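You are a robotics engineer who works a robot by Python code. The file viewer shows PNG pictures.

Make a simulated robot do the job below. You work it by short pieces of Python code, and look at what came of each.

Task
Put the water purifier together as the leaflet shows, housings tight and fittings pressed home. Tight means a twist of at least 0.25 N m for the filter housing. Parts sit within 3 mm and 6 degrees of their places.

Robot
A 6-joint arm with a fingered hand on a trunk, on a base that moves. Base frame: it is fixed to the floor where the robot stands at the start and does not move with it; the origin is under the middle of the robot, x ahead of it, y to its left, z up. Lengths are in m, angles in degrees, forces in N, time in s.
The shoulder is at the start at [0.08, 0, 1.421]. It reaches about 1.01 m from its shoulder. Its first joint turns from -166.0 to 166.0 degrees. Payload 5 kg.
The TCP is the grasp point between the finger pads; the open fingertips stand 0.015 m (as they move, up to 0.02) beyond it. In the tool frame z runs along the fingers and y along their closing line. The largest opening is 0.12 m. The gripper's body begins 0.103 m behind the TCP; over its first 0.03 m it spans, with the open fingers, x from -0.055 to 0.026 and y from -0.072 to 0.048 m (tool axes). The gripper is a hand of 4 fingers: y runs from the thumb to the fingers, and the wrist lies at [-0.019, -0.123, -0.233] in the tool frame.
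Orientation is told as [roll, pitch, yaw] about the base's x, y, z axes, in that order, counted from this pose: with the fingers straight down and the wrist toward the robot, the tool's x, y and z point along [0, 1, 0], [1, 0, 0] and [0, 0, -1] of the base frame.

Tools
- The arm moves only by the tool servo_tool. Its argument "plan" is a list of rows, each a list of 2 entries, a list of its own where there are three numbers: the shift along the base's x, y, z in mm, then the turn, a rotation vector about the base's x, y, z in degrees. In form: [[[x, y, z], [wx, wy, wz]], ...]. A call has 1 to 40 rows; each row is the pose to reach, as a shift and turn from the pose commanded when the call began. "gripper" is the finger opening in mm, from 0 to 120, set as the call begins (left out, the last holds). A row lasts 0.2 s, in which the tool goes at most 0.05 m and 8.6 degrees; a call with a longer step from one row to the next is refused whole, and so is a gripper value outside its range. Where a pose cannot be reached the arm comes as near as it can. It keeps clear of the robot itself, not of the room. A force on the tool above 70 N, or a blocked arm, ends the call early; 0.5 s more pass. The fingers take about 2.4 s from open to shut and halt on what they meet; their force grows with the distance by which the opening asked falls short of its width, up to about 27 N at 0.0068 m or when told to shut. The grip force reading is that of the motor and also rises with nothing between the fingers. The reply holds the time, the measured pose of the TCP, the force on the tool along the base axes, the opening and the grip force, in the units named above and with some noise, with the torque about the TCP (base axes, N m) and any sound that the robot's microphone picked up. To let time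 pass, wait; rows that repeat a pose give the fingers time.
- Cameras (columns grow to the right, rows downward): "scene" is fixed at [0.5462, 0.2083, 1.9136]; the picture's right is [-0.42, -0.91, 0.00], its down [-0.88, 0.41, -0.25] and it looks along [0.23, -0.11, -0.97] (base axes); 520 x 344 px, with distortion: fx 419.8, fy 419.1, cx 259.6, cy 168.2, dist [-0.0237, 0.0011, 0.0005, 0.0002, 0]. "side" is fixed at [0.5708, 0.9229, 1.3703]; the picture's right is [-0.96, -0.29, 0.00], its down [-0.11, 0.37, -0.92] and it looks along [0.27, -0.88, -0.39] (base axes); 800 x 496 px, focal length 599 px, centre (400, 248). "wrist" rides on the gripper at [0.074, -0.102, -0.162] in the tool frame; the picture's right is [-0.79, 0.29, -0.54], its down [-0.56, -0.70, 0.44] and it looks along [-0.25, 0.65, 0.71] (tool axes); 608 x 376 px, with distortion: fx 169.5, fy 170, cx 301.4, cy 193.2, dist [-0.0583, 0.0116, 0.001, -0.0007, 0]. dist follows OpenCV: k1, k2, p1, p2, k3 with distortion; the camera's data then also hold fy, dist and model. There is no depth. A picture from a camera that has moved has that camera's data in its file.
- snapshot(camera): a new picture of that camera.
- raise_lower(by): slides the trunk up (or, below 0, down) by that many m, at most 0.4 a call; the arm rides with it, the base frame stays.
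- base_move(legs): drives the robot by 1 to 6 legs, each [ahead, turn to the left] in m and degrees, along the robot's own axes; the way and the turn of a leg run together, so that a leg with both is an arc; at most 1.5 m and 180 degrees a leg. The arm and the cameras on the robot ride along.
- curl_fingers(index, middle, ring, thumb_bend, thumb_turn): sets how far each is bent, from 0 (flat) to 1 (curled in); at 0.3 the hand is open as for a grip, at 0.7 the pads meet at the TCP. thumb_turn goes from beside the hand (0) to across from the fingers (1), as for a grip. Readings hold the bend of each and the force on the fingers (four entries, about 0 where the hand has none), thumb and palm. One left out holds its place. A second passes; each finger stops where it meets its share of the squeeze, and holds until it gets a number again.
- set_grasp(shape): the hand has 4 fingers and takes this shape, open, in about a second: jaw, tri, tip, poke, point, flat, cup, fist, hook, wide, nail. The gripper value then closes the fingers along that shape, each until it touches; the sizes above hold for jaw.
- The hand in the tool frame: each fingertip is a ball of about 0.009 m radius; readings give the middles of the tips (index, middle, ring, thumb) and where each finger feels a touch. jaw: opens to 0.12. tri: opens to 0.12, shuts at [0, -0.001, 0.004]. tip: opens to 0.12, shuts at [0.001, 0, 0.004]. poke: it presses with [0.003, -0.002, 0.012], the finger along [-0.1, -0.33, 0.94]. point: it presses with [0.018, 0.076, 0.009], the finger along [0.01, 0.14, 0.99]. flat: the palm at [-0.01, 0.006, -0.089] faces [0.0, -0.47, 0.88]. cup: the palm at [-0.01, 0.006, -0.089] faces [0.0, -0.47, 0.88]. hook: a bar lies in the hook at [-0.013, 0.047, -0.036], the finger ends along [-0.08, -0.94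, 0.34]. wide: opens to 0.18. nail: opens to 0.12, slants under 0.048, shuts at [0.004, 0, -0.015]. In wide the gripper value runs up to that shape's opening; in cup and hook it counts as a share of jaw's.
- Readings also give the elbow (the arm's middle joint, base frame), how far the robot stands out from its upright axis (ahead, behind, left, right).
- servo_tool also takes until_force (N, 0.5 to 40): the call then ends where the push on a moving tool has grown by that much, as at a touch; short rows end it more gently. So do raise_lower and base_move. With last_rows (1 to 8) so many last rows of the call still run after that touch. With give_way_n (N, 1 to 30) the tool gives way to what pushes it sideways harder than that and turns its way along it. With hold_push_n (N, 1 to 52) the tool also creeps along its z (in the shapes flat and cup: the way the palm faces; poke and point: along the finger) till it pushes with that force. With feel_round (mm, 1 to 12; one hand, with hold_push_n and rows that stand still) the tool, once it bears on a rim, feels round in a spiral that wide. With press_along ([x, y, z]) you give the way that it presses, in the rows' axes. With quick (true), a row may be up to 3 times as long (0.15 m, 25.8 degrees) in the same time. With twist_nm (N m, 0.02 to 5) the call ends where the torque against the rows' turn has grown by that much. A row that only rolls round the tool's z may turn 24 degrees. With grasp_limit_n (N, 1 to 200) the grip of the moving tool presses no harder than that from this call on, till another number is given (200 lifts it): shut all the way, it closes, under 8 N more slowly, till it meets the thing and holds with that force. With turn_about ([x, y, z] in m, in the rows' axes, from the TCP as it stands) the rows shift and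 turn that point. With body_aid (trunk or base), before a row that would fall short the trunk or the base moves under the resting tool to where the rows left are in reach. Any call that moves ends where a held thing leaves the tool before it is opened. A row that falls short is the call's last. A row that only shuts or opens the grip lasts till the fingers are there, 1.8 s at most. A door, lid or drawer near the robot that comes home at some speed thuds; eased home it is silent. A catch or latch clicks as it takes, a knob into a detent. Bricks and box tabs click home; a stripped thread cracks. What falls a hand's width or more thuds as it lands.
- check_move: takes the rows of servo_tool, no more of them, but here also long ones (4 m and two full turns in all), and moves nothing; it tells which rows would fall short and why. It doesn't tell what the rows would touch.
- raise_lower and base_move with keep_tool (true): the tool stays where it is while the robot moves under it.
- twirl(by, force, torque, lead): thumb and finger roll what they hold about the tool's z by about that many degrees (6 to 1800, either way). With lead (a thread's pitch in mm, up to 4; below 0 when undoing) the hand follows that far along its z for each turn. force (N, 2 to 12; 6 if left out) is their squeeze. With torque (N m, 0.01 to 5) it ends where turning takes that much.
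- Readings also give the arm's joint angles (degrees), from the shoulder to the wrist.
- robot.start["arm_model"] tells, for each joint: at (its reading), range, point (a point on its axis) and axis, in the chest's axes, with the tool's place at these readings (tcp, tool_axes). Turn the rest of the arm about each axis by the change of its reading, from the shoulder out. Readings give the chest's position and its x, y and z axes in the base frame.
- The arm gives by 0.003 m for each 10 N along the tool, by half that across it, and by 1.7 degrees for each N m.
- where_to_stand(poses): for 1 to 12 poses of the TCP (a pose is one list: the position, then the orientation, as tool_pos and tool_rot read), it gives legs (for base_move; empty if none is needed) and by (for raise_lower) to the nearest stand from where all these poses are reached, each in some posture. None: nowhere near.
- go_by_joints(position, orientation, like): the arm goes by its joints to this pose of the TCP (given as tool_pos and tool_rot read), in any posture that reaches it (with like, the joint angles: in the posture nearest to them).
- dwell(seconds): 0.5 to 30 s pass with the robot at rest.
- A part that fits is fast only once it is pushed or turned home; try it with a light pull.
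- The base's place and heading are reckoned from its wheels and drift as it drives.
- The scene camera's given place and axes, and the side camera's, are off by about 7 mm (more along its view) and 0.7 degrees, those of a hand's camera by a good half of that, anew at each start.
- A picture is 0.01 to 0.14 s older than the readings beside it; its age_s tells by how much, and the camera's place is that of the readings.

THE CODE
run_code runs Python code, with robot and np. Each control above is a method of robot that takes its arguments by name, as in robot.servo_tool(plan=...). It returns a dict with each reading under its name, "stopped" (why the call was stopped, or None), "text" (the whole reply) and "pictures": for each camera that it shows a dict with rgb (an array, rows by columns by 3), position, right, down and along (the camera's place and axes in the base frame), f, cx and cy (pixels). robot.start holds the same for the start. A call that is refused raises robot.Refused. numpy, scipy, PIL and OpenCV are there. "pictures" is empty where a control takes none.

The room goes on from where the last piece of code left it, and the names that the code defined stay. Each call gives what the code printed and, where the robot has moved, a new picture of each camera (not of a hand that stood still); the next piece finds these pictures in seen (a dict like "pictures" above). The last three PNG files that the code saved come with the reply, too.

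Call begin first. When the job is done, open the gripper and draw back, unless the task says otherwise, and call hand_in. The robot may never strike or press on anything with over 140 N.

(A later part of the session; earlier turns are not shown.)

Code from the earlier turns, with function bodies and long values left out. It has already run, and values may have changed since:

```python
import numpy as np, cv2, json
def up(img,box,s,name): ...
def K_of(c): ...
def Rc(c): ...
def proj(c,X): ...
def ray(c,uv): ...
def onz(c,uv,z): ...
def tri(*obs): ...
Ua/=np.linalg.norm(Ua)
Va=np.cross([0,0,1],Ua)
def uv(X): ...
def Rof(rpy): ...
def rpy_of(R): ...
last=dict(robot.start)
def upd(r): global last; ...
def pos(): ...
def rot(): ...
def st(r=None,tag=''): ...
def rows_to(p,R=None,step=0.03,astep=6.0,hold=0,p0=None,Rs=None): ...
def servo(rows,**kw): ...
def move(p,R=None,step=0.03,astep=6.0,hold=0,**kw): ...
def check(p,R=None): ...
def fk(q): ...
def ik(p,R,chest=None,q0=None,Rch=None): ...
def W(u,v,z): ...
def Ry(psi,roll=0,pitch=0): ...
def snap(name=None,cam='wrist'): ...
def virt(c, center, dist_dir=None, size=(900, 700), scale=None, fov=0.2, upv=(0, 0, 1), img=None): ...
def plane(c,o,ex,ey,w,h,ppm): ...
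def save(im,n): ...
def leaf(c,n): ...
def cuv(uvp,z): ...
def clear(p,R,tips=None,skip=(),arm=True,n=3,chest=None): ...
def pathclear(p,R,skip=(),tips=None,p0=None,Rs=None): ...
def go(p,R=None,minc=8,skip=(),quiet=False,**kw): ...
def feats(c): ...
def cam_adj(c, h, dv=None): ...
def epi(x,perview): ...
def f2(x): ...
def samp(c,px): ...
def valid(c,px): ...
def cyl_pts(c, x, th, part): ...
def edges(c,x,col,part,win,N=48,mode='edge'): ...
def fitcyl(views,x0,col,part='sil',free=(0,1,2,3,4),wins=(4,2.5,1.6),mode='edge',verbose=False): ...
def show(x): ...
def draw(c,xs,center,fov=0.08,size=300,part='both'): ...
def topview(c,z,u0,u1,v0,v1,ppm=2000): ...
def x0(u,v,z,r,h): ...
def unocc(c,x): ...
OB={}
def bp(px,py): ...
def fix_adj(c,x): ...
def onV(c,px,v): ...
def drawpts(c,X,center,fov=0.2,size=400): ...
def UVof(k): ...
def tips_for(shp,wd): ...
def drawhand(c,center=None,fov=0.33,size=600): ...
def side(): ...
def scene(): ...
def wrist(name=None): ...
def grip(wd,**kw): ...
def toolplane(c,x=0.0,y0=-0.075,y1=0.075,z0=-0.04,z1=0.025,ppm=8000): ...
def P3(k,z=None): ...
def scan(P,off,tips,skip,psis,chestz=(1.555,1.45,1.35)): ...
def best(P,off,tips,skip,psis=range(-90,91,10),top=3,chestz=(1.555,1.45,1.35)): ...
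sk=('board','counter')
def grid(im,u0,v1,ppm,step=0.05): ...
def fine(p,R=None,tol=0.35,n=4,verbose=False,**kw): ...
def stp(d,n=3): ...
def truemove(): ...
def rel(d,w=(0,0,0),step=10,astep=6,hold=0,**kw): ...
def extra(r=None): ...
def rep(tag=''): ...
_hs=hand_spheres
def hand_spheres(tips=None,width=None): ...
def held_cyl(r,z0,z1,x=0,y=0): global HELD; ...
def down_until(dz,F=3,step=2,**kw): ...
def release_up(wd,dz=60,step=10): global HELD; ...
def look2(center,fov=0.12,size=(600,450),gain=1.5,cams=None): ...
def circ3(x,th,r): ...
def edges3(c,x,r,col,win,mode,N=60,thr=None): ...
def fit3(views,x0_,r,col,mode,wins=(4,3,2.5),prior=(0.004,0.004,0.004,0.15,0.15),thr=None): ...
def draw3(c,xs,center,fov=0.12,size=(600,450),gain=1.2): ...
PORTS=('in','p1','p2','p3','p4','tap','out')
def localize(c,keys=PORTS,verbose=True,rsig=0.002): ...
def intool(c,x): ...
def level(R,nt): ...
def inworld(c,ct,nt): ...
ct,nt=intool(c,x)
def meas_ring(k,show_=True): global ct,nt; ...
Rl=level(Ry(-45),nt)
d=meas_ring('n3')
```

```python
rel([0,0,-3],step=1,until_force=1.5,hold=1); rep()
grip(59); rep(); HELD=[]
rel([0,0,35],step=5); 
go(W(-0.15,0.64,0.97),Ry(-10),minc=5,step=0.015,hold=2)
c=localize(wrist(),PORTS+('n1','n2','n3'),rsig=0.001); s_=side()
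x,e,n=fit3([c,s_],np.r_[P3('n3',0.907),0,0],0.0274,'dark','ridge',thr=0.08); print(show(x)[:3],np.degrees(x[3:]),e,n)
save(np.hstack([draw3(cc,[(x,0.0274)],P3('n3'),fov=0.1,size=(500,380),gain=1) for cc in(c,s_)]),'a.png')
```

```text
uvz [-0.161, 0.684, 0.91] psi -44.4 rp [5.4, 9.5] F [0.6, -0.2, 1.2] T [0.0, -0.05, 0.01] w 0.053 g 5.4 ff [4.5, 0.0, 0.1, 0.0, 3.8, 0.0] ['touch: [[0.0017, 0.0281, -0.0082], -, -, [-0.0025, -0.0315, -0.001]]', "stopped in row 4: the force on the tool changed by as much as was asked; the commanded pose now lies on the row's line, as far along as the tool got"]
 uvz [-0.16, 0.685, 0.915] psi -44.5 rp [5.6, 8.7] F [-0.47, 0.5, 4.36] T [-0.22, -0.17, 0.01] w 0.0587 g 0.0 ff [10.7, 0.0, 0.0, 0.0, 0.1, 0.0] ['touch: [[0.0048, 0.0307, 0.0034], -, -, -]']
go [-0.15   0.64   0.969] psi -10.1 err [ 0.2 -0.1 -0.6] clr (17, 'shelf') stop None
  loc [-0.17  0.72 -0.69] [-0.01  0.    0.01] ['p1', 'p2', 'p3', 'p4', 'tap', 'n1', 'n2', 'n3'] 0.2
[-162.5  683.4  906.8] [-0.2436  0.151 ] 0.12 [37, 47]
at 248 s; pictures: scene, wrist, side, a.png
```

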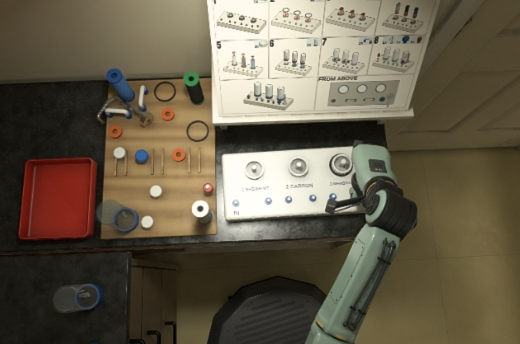

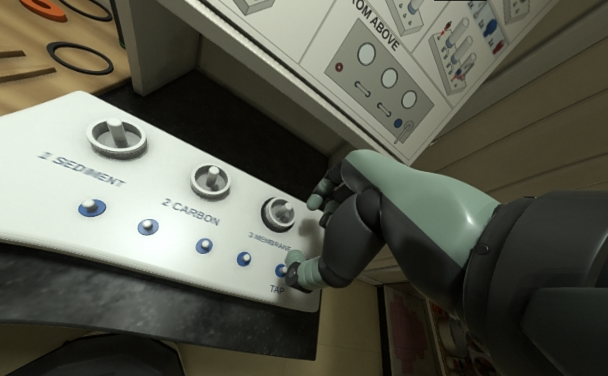

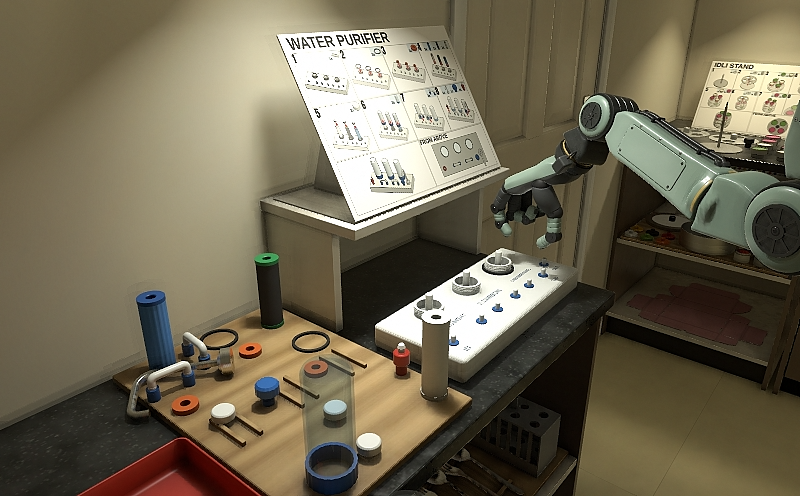

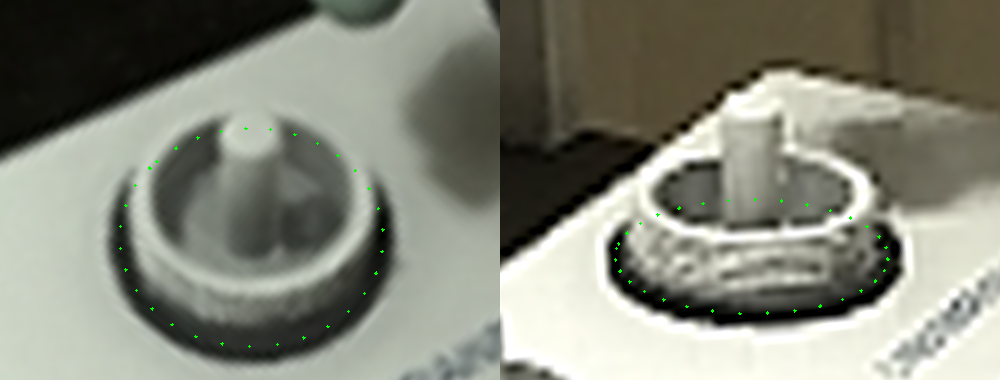

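```python
tp=tips_for('nail',56)
for u,v in [(-0.524,0.809),(-0.545,0.805),(-0.56,0.803),(-0.58,0.803),(-0.60,0.803)]:
    print(u,v); best(W(u,v,0.871),(0.001,0,0.001),tp,sk,range(-90,41,10),top=2)
print('r1'); best(P3('r1',0.871),(0.001,0,0.001),tp,sk,range(-90,41,10),top=3)
upd(robot.set_grasp(shape='point')); print(last['fingertips'],last['width'])
go(W(-0.25,0.60,1.03),Ry(20),minc=5)
a=drawhand(side(),size=500)
upd(robot.set_grasp(shape='poke')); print(last['fingertips'])
b=drawhand(side(),size=500); save(np.hstack([a,b]),'a.png')
```

```text
-0.524 0.809
    ([(-1, 'cg'), (0, 'railf'), (2, 'legL')], -10, 1.555)
    ([(-2, 'cg'), (-1, 'railf'), (-1, 'shelf')], 0, 1.555)
-0.545 0.805
    ([(11, 'legL'), (19, 'g3'), (21, 'raild')], -70, 1.45)
    ([(11, 'g3'), (16, 'legL'), (20, 'raild')], -60, 1.45)
-0.56 0.803
    ([(22, 'legL'), (27, 'railf'), (28, 'raild')], -90, 1.35)
    ([(20, 'raild'), (23, 'legL'), (27, 'railf')], -80, 1.45)
-0.58 0.803
    ([(21, 'spb'), (26, 'g3'), (27, 'raild')], -90, 1.35)
    ([(20, 'raild'), (21, 'railc'), (27, 'g3')], -80, 1.45)
-0.6 0.803
    ([(20, 'railc'), (23, 'knob'), (25, 'raild')], -80, 1.35)
    ([(19, 'spb'), (23, 'g3'), (27, 'railc')], -90, 1.35)
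r1
    ([(-12, 'wall'), (1, 'u1a'), (4, 'spb')], -40, 1.35)
    ([(-12, 'wall'), (2, 'spb'), (10, 'u1a')], -30, 1.35)
    ([(-12, 'wall'), (-1, 'g2'), (13, 'cg')], 0, 1.45)
[[0.0171, 0.0771, -0.0004], [-0.0133, -0.0096, -0.0651], [-0.0334, -0.0116, -0.0676], [0.0228, 0.0389, -0.0318]] 0.0
go [-0.251  0.602  1.03 ] psi 20.5 err [2.4 0.  0.4] clr (21, 'shelf') stop None
[[0.0031, 0.008, 0.0058], [-0.0118, -0.0035, -0.0489], [-0.0334, -0.0081, -0.0571], [0.0127, 0.0008, -0.0442]]
at 253 s; pictures: scene, wrist, side, a.png
```

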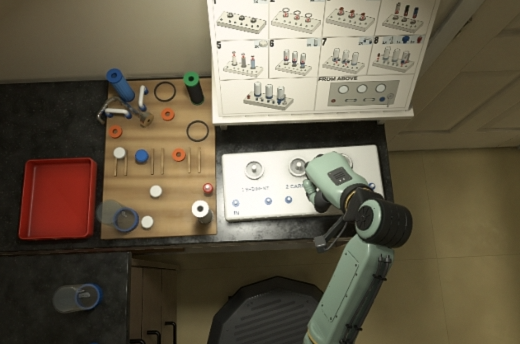

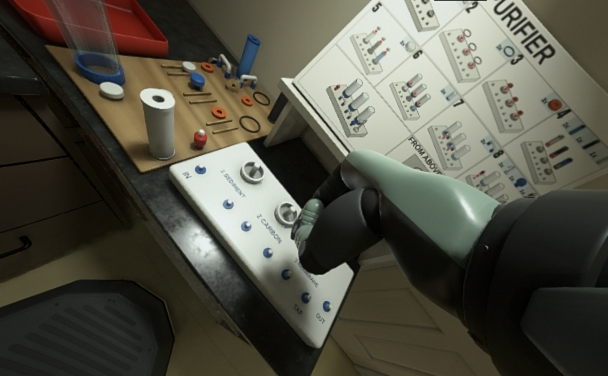

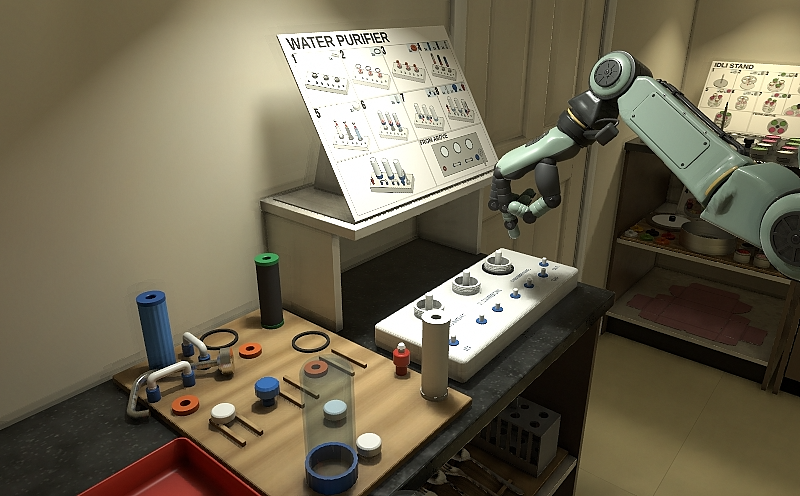

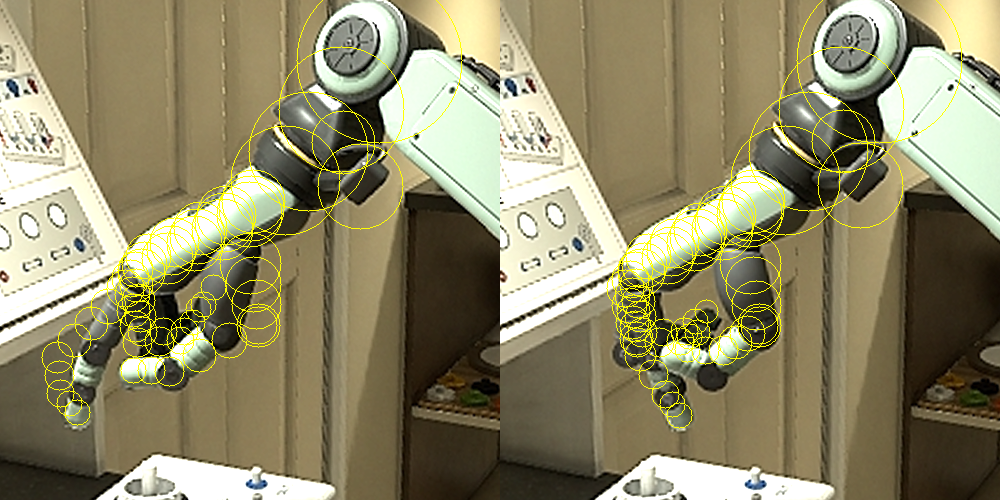

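```python
_hs0=_hs
def _hs(tips=None):
    if tips is not None or last['shape'] not in('point','poke'): return _hs0(tips)
    t=np.array(last['fingertips']); t2=t.copy(); t2[0]=t[1]; t2[3]=[0,-0.005,0.003]
    S=_hs0(t2); S=S[~((S[:,2]>-0.05)&(S[:,1]<0)&(np.abs(S[:,0])<0.005))].tolist()
    def seg(a,b,r0,r1,n):
        for s in np.linspace(0,1,n): S.append((*(np.array(a)+(np.array(b)-np.array(a))*s),r0+(r1-r0)*s))
    m=np.array([0.015,0.066,-0.042]) if last['shape']=='point' else np.array([0.008,0.035,-0.04])
    seg([0.01,0.042,-0.085],m,0.013,0.011,5); seg(m,t[0],0.011,0.009,6)
    seg([0,-0.02,-0.06],(t[3]+[0,-0.025,0.003]),0.014,0.011,4); seg(t[3]+[0,-0.025,0.003],t[3],0.011,0.01,3)
    return np.array(S)
upd(robot.set_grasp(shape='point'))
PT=np.array([0.0175,0.0765,0.011])
def tipto(P,R,**kw): return go(np.array(P)-R@PT,R,**kw)
go(W(-0.40,0.60,1.05),Ry(0),minc=10)
go(W(-0.54,0.63,1.05),Ry(0),minc=10)
tipto(W(-0.545,0.80,0.99),Ry(0),minc=8)
tipto(W(-0.533,0.809,0.885),Ry(0),minc=5,step=0.015)
down_until(22,1.5,step=1); rep()
rel([0,0,1.0]); 
rel(-42*Ua-4*Va,step=3,until_force=4); rep()
rel([0,0,40],step=8)
s_=side(); x,e,n=fitcyl([s_,wrist()],x0(-0.555,0.806,0.872,0.0274,0),'dark',part='top',free=(0,1),mode='ridge',wins=(6,4,2.5,2)); print(show(x),e,n)
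save(np.hstack([draw(cc,[x],x[:3],fov=0.16,size=450) for cc in (wrist(),s_)]),'a.png')
```

```text
go [-0.402  0.599  1.051] psi -0.3 err [0.2 1.9 0.8] clr (71, 'shelf') stop None
go [-0.539  0.629  1.049] psi 0.3 err [-1.4  0.  -1.4] clr (56, 'shelf') stop None
Traceback (most recent call last):
  File "code47", line 18, in <module>
    tipto(W(-0.545,0.80,0.99),Ry(0),minc=8)
    ~~~~~^^^^^^^^^^^^^^^^^^^^^^^^^^^^^^^^^^
  File "code47", line 15, in tipto
    def tipto(P,R,**kw): return go(np.array(P)-R@PT,R,**kw)
                                ~~^^^^^^^^^^^^^^^^^^^^^^^^^
  File "code11", line 48, in go
    if c[0]<minc: raise Exception(f'clearance {c}')
                  ^^^^^^^^^^^^^^^^^^^^^^^^^^^^^^^^^
Exception: clearance (5, 'leaf')
at 258 s; pictures: scene, wrist, side
```

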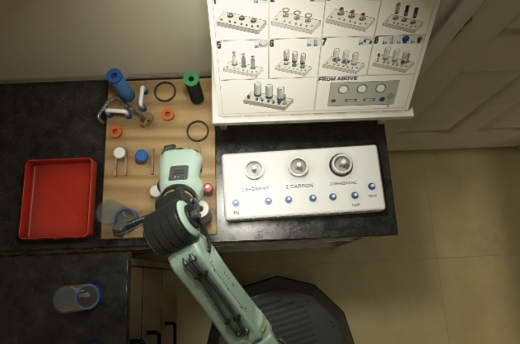

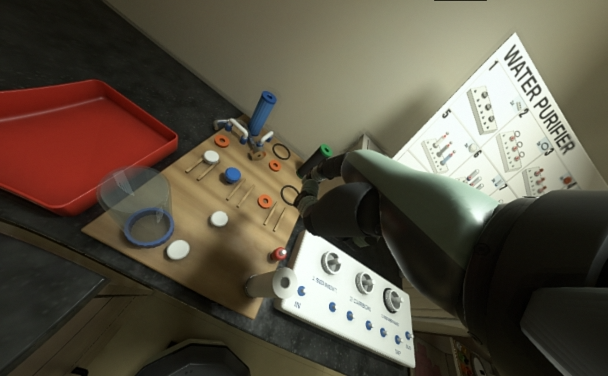

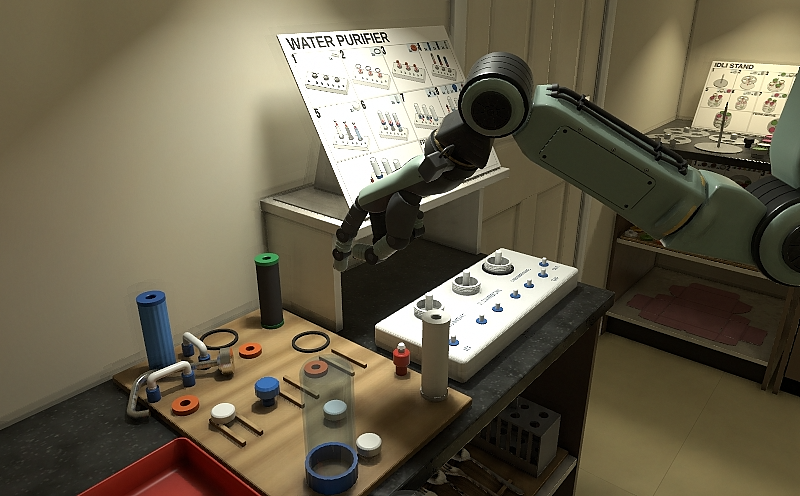

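```python
tipto(W(-0.575,0.77,1.0),Ry(-5),minc=8)
tipto(W(-0.565,0.79,0.92),Ry(-5),minc=8,step=0.02)
tipto(W(-0.533,0.809,0.885),Ry(-5),minc=5,step=0.015)
down_until(22,1.5,step=1); rep()
rel([0,0,1.0]); 
rel(-42*Ua-4*Va,step=3,until_force=4); rep()
rel([0,0,40],step=8)
s_=side(); x,e,n=fitcyl([s_,wrist()],x0(-0.555,0.806,0.872,0.0274,0),'dark',part='top',free=(0,1),mode='ridge',wins=(6,4,2.5,2)); print(show(x),e,n)
save(np.hstack([draw(cc,[x],x[:3],fov=0.16,size=450) for cc in (wrist(),s_)]),'a.png')
```

```text
go [-0.565  0.693  1.013] psi -5.0 err [1.4 0.8 2.1] clr (46, 'shelf') stop None
go [-0.553  0.711  0.93 ] psi -5.1 err [-1.5 -0.6 -1.1] clr (32, 'shelf') stop None
go [-0.522  0.733  0.898] psi -4.8 err [ 1.  -1.1  1.8] clr (17, 'board') stop None
 uvz [-0.522, 0.731, 0.88] psi -4.8 rp [0.0, -0.2] F [-0.3, -0.5, 1.4] T [-0.04, -0.05, -0.02] w 0.1152 g 0.1 ff [0.5, 0.0, 0.0, 0.1, 0.1, 0.1] ['touch: [[0.0177, 0.0758, 0.0069], -, -, -]', "stopped in row 21: the force on the tool changed by as much as was asked; the commanded pose now lies on the row's line, as far along as the tool got"]
 uvz [-0.563, 0.727, 0.881] psi -4.8 rp [-0.1, -0.1] F [-0.2, 0.3, 0.6] T [0.0, 0.0, -0.01] w 0.0001 g 0.0 ff [0.1, 0.0, 0.1, 0.1, 0.0, 0.0] []
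[-558.3  804.3  872.    27.4    0. ] 0.18 67
at 272 s; pictures: scene, wrist, side, a.png
```

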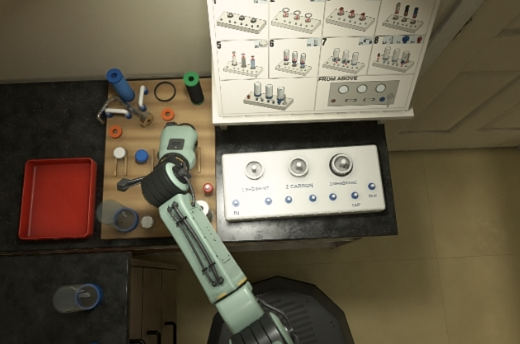

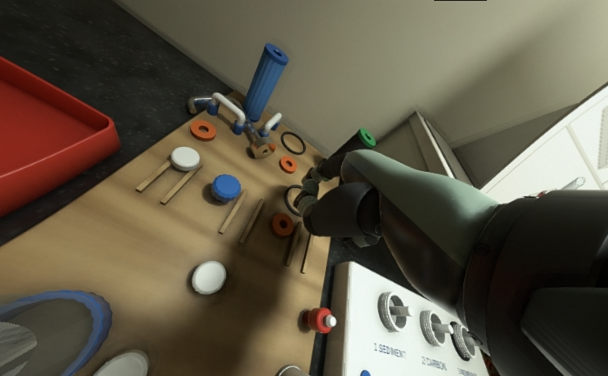

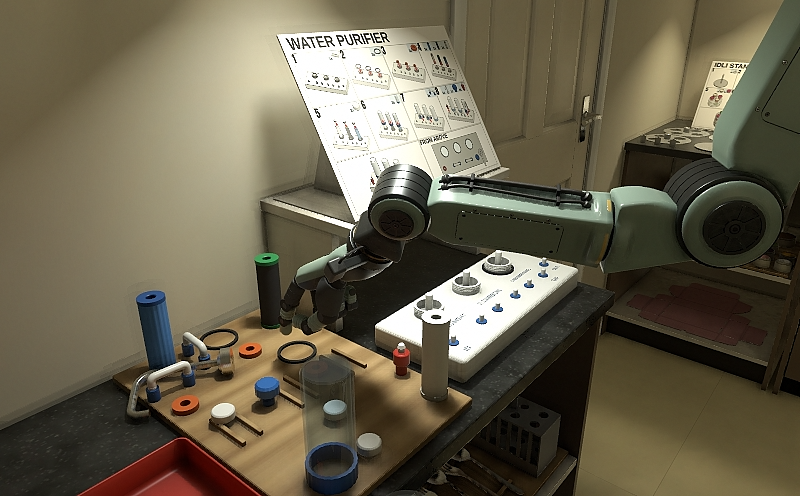

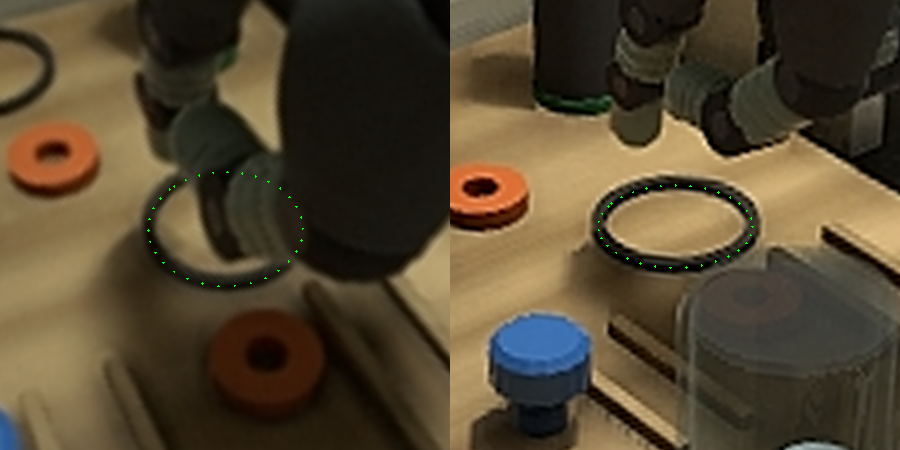

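```python
OB['r2']=x
def trunk(zc):
    by=zc-last['chest position'][2]
    r=upd(robot.raise_lower(by=float(by),keep_tool=True)); print('trunk',r['chest position'],uv(pos()),extra())
go(W(-0.58,0.76,1.0),Ry(-10),minc=8)
upd(robot.set_grasp(shape='nail')); grip(56)
trunk(1.47)
R=Ry(-65); NO=np.array([0.001,-0.001,0.0]); p=P3('r2',0.0)-R@NO
print(clear(p+[0,0,0.872],R,skip=sk))
go(W(-0.585,0.78,1.0),Ry(-50),minc=8)
go(p+[0,0,0.94]-0.01*Ua,R,minc=8,step=0.015)
go(p+[0,0,0.885],R,minc=3,step=0.01,hold=2); rep()
c=wrist(); x,e,n=fitcyl([c],OB['r2'],'dark',part='top',free=(0,1),mode='ridge'); t_=rot().T@(x[:3]-pos())*1000; print(show(x),e,n,'tool',t_)
save(np.hstack([draw(cc,[x],x[:3],fov=0.16,size=450) for cc in (c,side())]),'a.png')
```

```text
go [-0.582  0.761  0.999] psi -10.1 err [ 1.8  1.9 -1. ] clr (41, 'shelf') stop None
trunk [0.2329, 0.2475, 1.4713] [-0.582  0.761  0.998] []
([(11, 'raild'), (21, 'g3'), (26, 'legL')], ([-19.0, 40.0, 0.0, 43.0, -37.0, -88.0, 99.0], 0.0))
go [-0.585  0.781  1.   ] psi -49.8 err [ 1.1 -0.7  0.4] clr (43, 'leaf') stop None
go [-0.567  0.803  0.937] psi -65.1 err [-0.6 -0.1 -2.6] clr (31, 'shelf') stop None
go [-0.557  0.804  0.886] psi -64.9 err [0.2 0.1 1.5] clr (13, 'board') stop None
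 uvz [-0.557, 0.804, 0.886] psi -64.9 rp [0.1, 0.1] F [0.29, 0.11, -0.16] T [0.02, -0.01, 0.0] w 0.0555 g 0.1 ff [0.0, 0.0, 0.1, 0.1, 0.1, 0.0] []
[-559.6  804.1  872.    27.4    0. ] 0.22 34 tool [ 1.0604 -2.1963 14.5057]
at 283 s; pictures: scene, wrist, side, a.png
```

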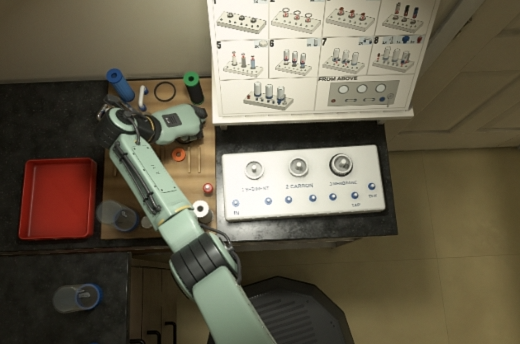

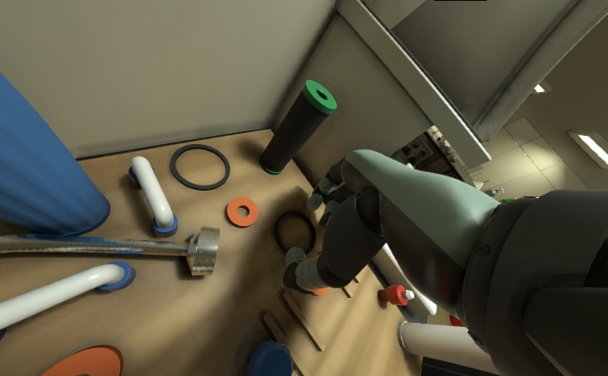

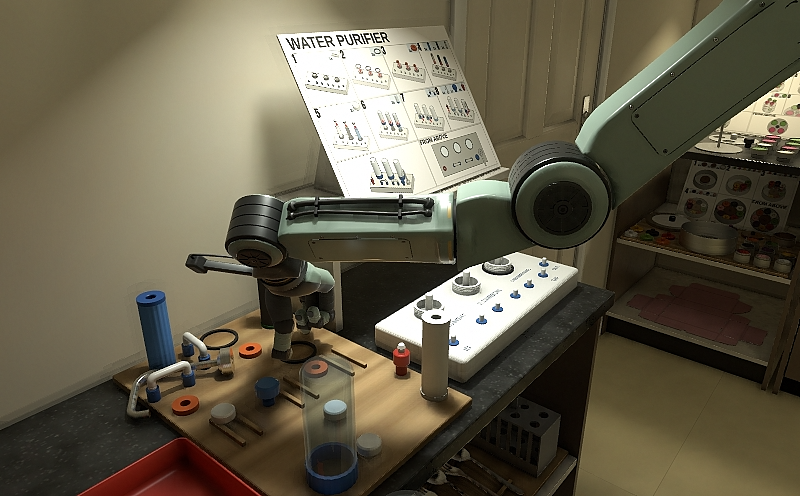

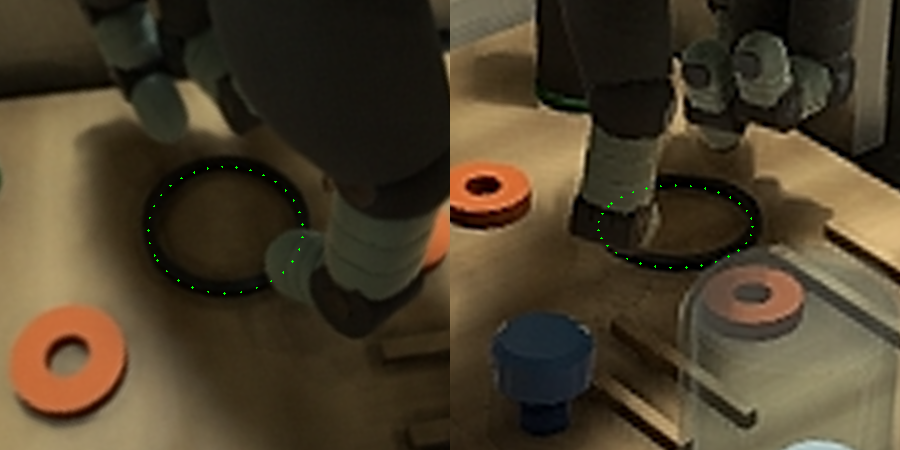

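```python
down_until(22,2.0,step=1); rep()
servo([[[0,0,0],[0,0,0]]]*6,hold_push_n=3); rep()
servo([[[0,0,0],[0,0,0]]]*5,gripper=48,grasp_limit_n=5,hold_push_n=3); rep(); print(last['fingertips'])
rel([0,0,30],step=4,hold=2); rep()
save(look2(pos()+[0,0,0.0],size=(500,380)),'a.png')
```

```text
uvz [-0.558, 0.804, 0.875] psi -64.9 rp [0.1, 0.0] F [1.2, 0.2, -0.3] T [-0.04, -0.01, 0.01] w 0.0556 g 0.0 ff [0.6, 0.1, 0.1, 0.0, 0.0, 0.0] ['touch: [[0.0047, 0.035, 0.0019], -, -, -]', "stopped in row 17: the force on the tool changed by as much as was asked; the commanded pose now lies on the row's line, as far along as the tool got"]
 uvz [-0.557, 0.805, 0.875] psi -65.0 rp [0.2, 0.0] F [-0.22, -0.35, 2.81] T [-0.1, -0.01, -0.06] w 0.0563 g 0.1 ff [3.4, 0.0, 0.0, 0.1, 0.0, 0.0] ['touch: [[0.0052, 0.0346, 0.0034], -, -, -]']
 uvz [-0.556, 0.805, 0.872] psi -65.0 rp [0.2, 0.1] F [-0.29, -0.17, 2.78] T [-0.06, -0.03, 0.0] w 0.0525 g 4.8 ff [4.3, 0.1, 0.0, 0.1, 3.2, 0.1] ['touch: [[0.0007, 0.0302, -0.0029], -, -, [0.0009, -0.0299, -0.0028]]']
[[0.0025, 0.0341, -0.0113], [-0.0121, -0.0025, -0.0669], [-0.0325, -0.0061, -0.0749], [0.0018, -0.0353, -0.0129]]
 uvz [-0.556, 0.806, 0.9] psi -65.1 rp [0.1, 0.0] F [0.0, -0.21, 0.1] T [0.03, 0.02, 0.01] w 0.0523 g 4.8 ff [2.7, 0.0, 0.1, 0.0, 2.5, 0.0] ['touch: [[-0.0016, 0.0297, -0.0024], -, -, [0.0014, -0.0287, -0.0018]]']
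at 292 s; pictures: scene, wrist, side, a.png
```

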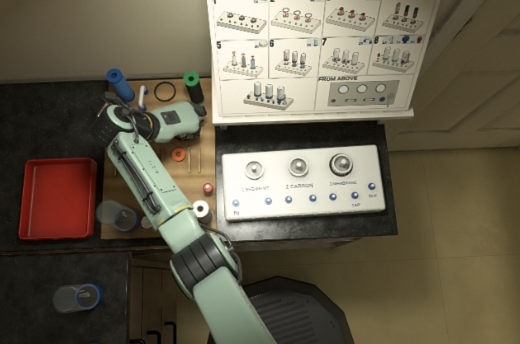

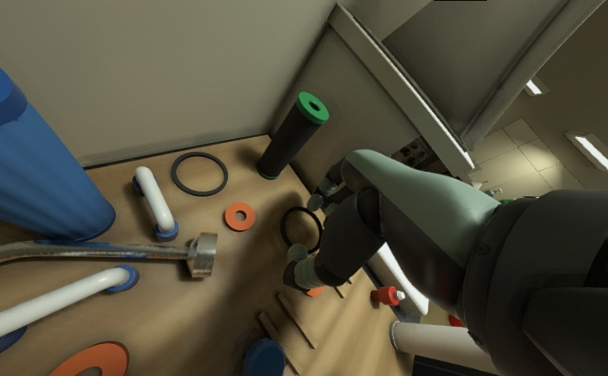

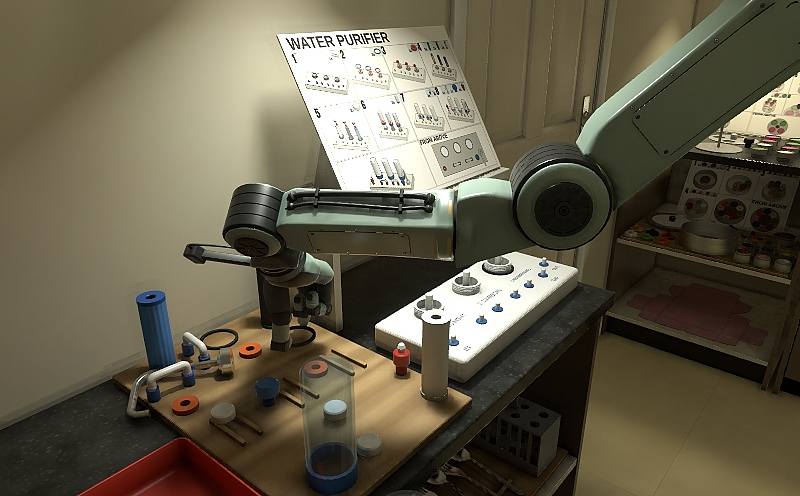

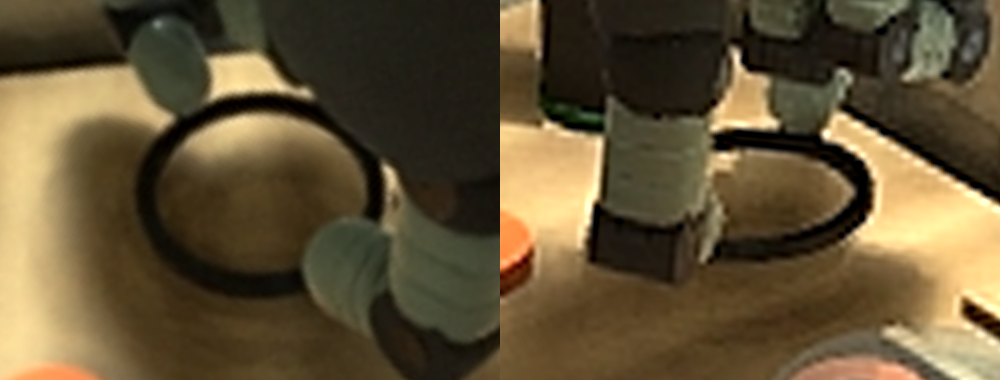

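```python
HELD=[(0.027*np.cos(a),0.027*np.sin(a),-0.002,0.003) for a in np.arange(12)*np.pi/6]
go(W(-0.575,0.79,0.97),Ry(-55),minc=8,step=0.02)
go(W(-0.56,0.67,1.03),Ry(-25),minc=8,step=0.02)
trunk(1.55)
go(W(-0.40,0.63,1.025),Ry(-10),minc=8)
go(W(-0.28,0.66,0.96),Ry(-10),minc=8,step=0.02)
_loc=localize
def localize(c,keys=PORTS,verbose=True,rsig=0.0008): return _loc(c,keys,verbose,rsig)
ct,nt=np.array([0.001,-0.0005,-0.002]),np.array([0,0,-1.])
d=meas_ring('n2',False); d=meas_ring('n2'); rep()
```

```text
go [-0.577  0.789  0.972] psi -55.1 err [-0.2  1.9  2.1] clr (25, 'legL') stop None
go [-0.56   0.668  1.029] psi -24.4 err [-2.1  0.8 -1. ] clr (31, 'leaf') stop None
trunk [0.2343, 0.247, 1.5472] [-0.562  0.669  1.029] ['touch: [[-0.001, 0.0301, -0.0026], -, -, [0.0022, -0.0284, -0.0019]]']
go [-0.399  0.63   1.024] psi -10.1 err [-0.1 -0.6 -1. ] clr (26, 'shelf') stop None
go [-0.279  0.658  0.961] psi -10.2 err [-2.1 -0.1  0.8] clr (19, 'sn2') stop None
  loc [-0.18  0.65  0.8 ] [-0.12  0.01  0.06] ['in', 'p1', 'p2', 'p3', 'p4', 'tap', 'out', 'n1'] 0.2
ring-neck u,v,z [ -8.1 -26.6  41.1] tilt [-5.3  1.2] 0.23 [38, 21] tool [ 0.6 -1.  -0.6]
  loc [-0.18  0.65  0.76] [-0.14  0.01  0.05] ['in', 'p1', 'p2', 'p3', 'p4', 'tap', 'out', 'n1'] 0.19
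ring-neck u,v,z [ -8.  -26.5  41.1] tilt [-5.6  1.4] 0.17 [36, 19] tool [ 0.6 -0.9 -0.5]
 uvz [-0.279, 0.658, 0.961] psi -10.2 rp [0.1, -0.1] F [0.9, 0.2, -0.4] T [0.01, 0.03, -0.02] w 0.0523 g 4.7 ff [2.5, 0.1, 0.0, 0.0, 2.4, 0.0] ['touch: [[-0.0008, 0.03, -0.0016], -, -, [0.0019, -0.0292, -0.0022]]']
at 301 s; pictures: scene, wrist, side, a.png
```

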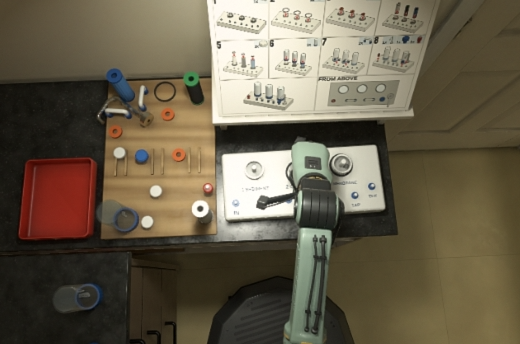

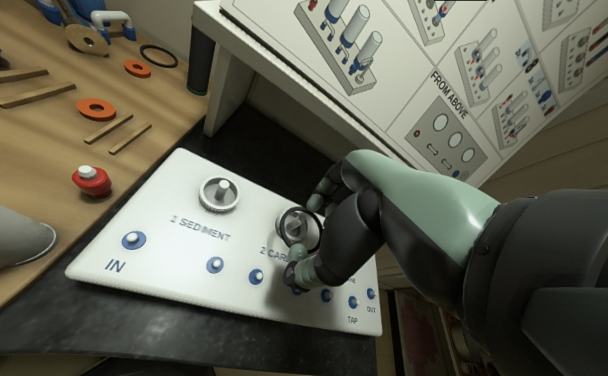

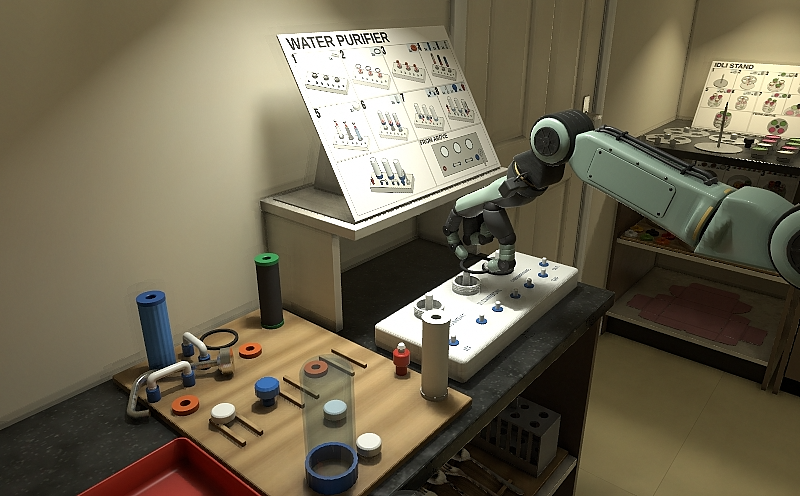

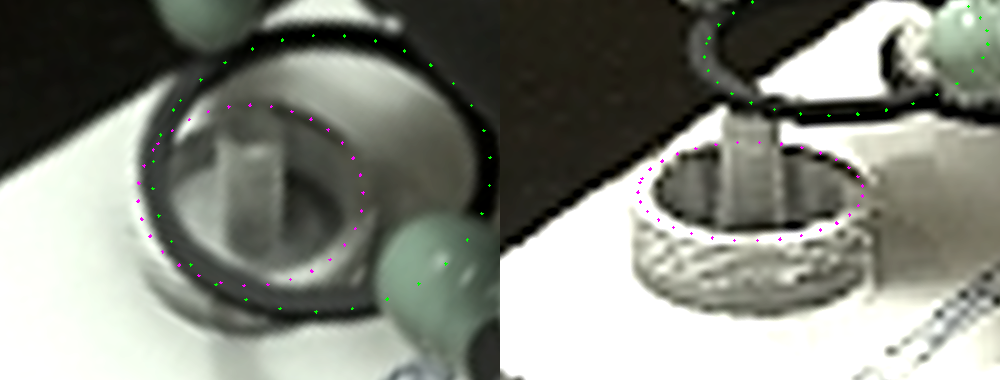

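```python
rel(np.r_[-d[:2]*1000,-10],step=8)
rel([0,0,-23],step=6,hold=2)
ct,nt=np.array([0.001,-0.0005,-0.002]),np.array([0,0,-1.])
d=meas_ring('n2',False); d=meas_ring('n2'); rep()
```

```text
loc [-0.36 -1.16  0.85] [-0.13  0.02  0.08] ['in', 'p1', 'p2', 'p3', 'p4', 'tap', 'out', 'n1'] 0.19
ring-neck u,v,z [0.6 1.2 7.5] tilt [-5.   1.6] 0.21 [39, 32] tool [ 2.  -1.6  0.5]
  loc [-0.37 -1.13  0.85] [-0.14  0.03  0.08] ['in', 'p1', 'p2', 'p3', 'p4', 'tap', 'out', 'n1'] 0.2
ring-neck u,v,z [-0.1  0.5  8.1] tilt [-5.6  1.4] 0.25 [40, 31] tool [ 2.6 -2.4 -0.2]
 uvz [-0.271, 0.686, 0.928] psi -9.8 rp [0.0, 0.1] F [-0.02, 0.1, 0.15] T [0.0, -0.02, -0.04] w 0.0523 g 5.0 ff [2.5, 0.0, 0.0, 0.1, 2.3, 0.0] ['touch: [[-0.0001, 0.0294, -0.0024], -, -, [0.0023, -0.0294, -0.0028]]']
at 303 s; pictures: scene, wrist, side, a.png
```

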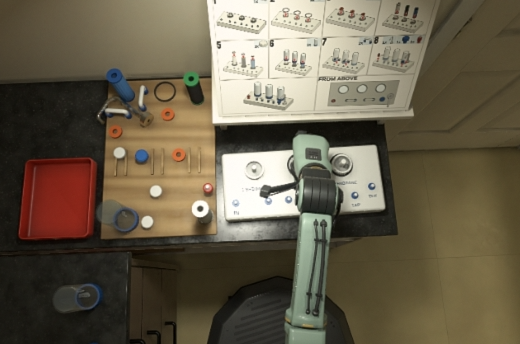

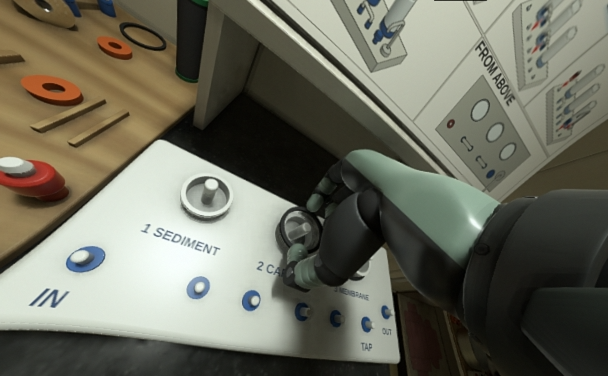

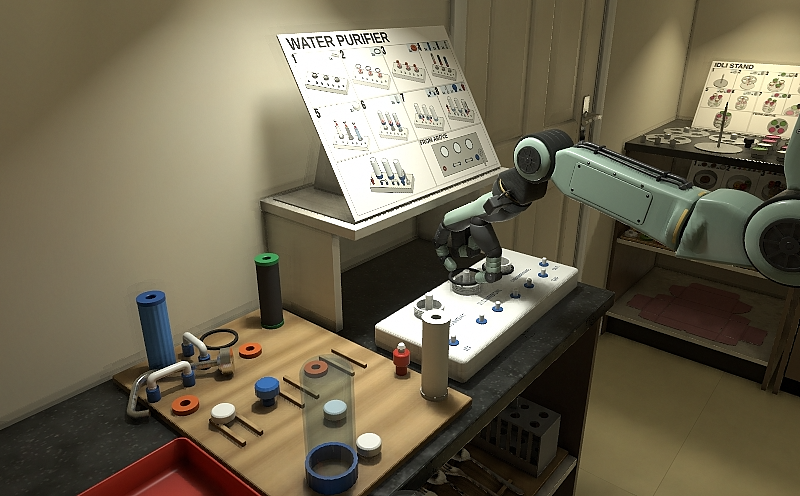

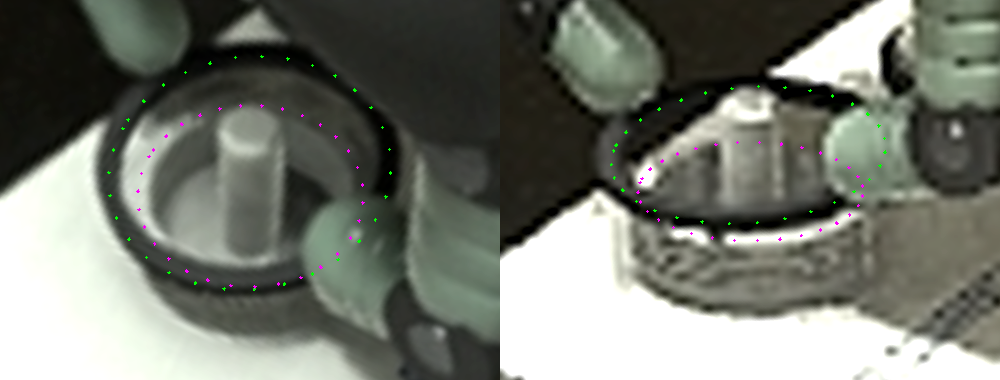

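```python
rel(np.r_[(-0.9*Va-0.2*Ua)[:2],-3],step=2)
rel([0,0,-13],step=1,until_force=2,hold=2); rep()
d=meas_ring('n2')
```

```text
uvz [-0.27, 0.685, 0.922] psi -9.8 rp [0.0, 0.1] F [0.7, -0.2, 0.9] T [0.02, -0.01, 0.01] w 0.0528 g 5.3 ff [2.8, 0.1, 0.0, 0.0, 2.8, 0.1] ['touch: [[-0.0012, 0.0301, -0.0022], -, -, [0.0026, -0.0286, -0.0024]]', "stopped in row 6: the force on the tool changed by as much as was asked; the commanded pose now lies on the row's line, as far along as the tool got"]
  loc [ 1.17 -0.08  0.58] [-0.03  0.01  0.11] ['in', 'p1', 'p2', 'p3', 'p4', 'tap', 'out', 'n1'] 0.19
ring-neck u,v,z [-1.1 -0.   1.6] tilt [-0.3  0.6] 0.16 [40, 33] tool [ 2.7 -3.1  0.2]
at 306 s; pictures: scene, wrist, side, a.png
```

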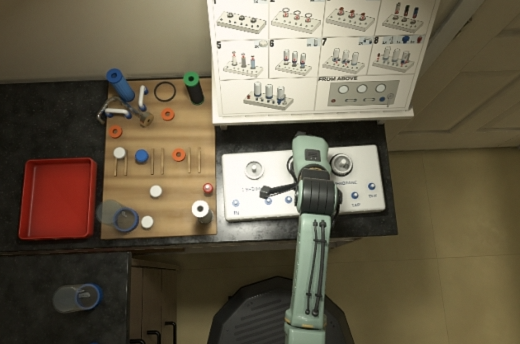

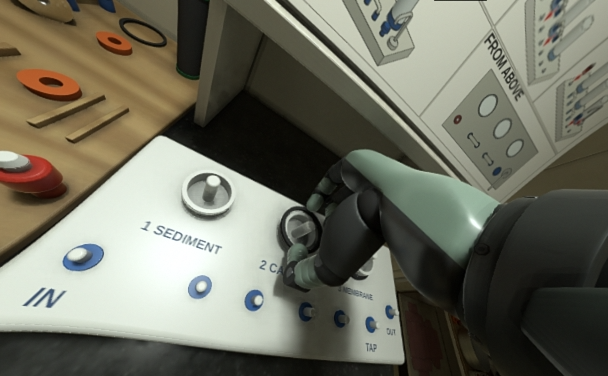

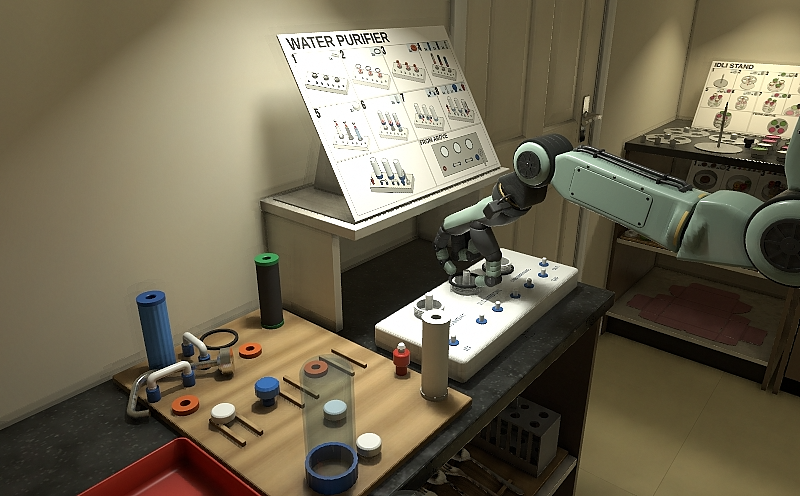

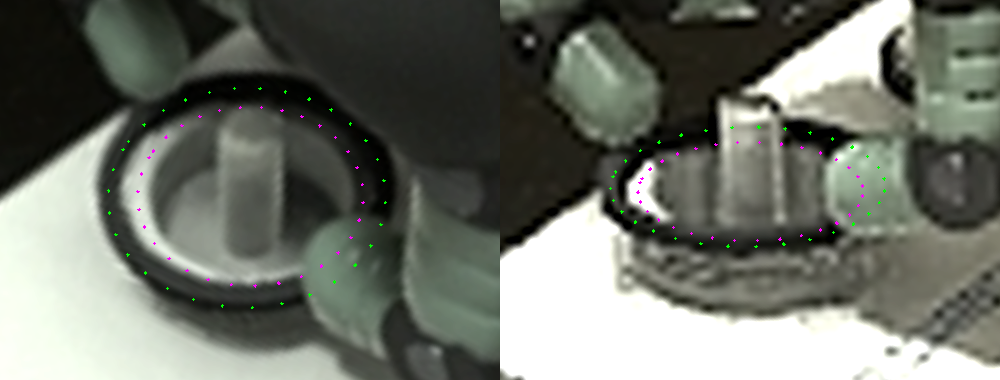

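```python
rel(1.2*Ua-0.3*Va+[0,0,0.3],step=0.6,hold=1); rep()
rel([0,0,-9],step=1,until_force=2,hold=2); rep()
d=meas_ring('n2')
```

```text
uvz [-0.271, 0.685, 0.923] psi -9.8 rp [0.0, 0.1] F [-0.1, 0.7, 1.1] T [-0.01, 0.01, -0.01] w 0.0528 g 4.8 ff [2.7, 0.0, 0.0, 0.1, 2.9, 0.0] ['touch: [[-0.0006, 0.0302, -0.0016], -, -, [0.0024, -0.0286, -0.0034]]']
 uvz [-0.271, 0.685, 0.923] psi -9.8 rp [0.0, 0.1] F [1.6, 0.8, 0.6] T [0.01, 0.05, 0.02] w 0.0528 g 5.0 ff [2.8, 0.0, 0.1, 0.0, 3.2, 0.0] ['touch: [[-0.0006, 0.0302, -0.0017], -, -, [0.0024, -0.029, -0.0035]]', "stopped in row 3: the force on the tool changed by as much as was asked; the commanded pose now lies on the row's line, as far along as the tool got"]
  loc [ 0.1  -0.39  0.35] [-0.13  0.    0.06] ['in', 'p1', 'p2', 'p3', 'p4', 'tap', 'out', 'n1'] 0.2
ring-neck u,v,z [-0.3 -0.5  1.5] tilt [-0.1  0.2] 0.17 [40, 33] tool [ 2.  -2.3  0.7]
at 308 s; pictures: scene, wrist, side, a.png
```

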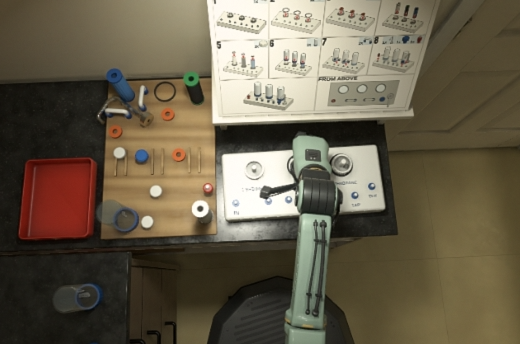

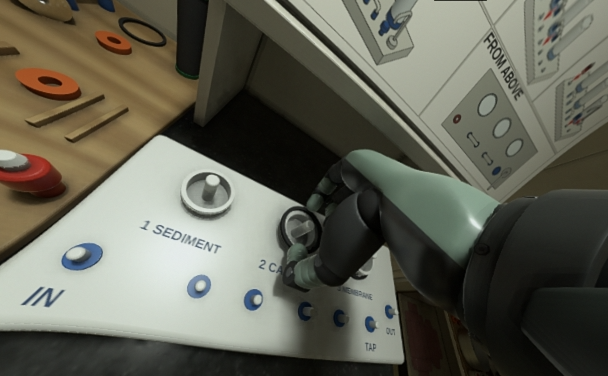

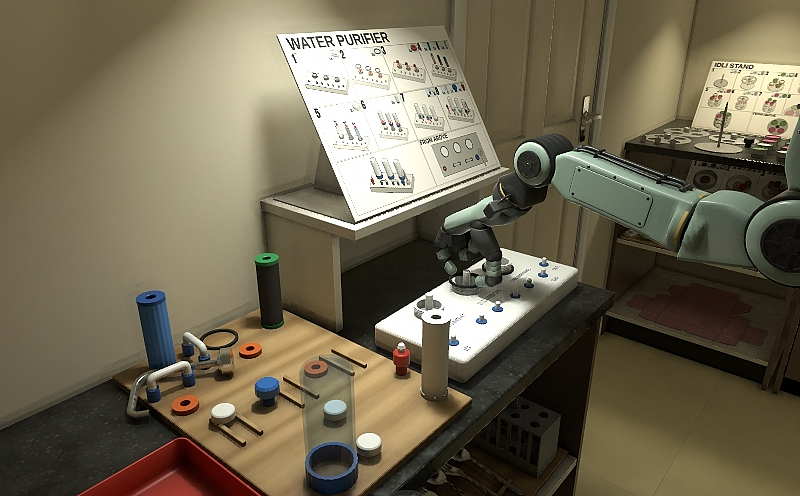

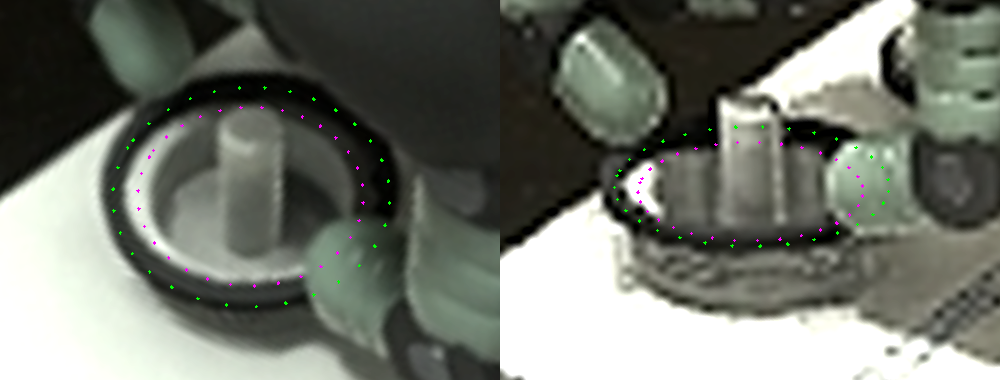

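```python
def spiral(rmax=1.5,n=30,turns=2.5,a0=0,push=1.5,**kw):
    rows=[]
    for i in range(n):
        s=(i+1)/n; r=rmax*min(1,s*1.3)*(1 if i<n-3 else (n-1-i)/3); a=a0+2*np.pi*turns*s
        rows.append([[float(r*np.cos(a)),float(r*np.sin(a)),0],[0,0,0]])
    return servo(rows,hold_push_n=push,**kw)
d_=-1.2*Va
servo([[(d_*min(1,(i+1)/4)).tolist(),[0,0,0]] for i in range(8)],hold_push_n=1.5); rep()
d=meas_ring('n2')
```

```text
uvz [-0.271, 0.684, 0.919] psi -9.8 rp [0.0, 0.1] F [0.11, 0.1, 0.3] T [0.0, 0.02, -0.02] w 0.0528 g 4.9 ff [2.6, 0.0, 0.0, 0.0, 2.7, 0.1] ['touch: [[-0.0006, 0.0302, -0.0016], -, -, [0.0019, -0.0284, -0.0032]]']
  loc [0.42 1.29 0.27] [-0.05  0.01  0.12] ['in', 'p1', 'p2', 'p3', 'p4', 'tap', 'out', 'n1'] 0.21
ring-neck u,v,z [-0.5 -0.7 -0.2] tilt [-1.3 -1.1] 0.17 [50, 34] tool [ 0.5 -1.8 -1.1]
at 309 s; pictures: scene, wrist, side, a.png
```

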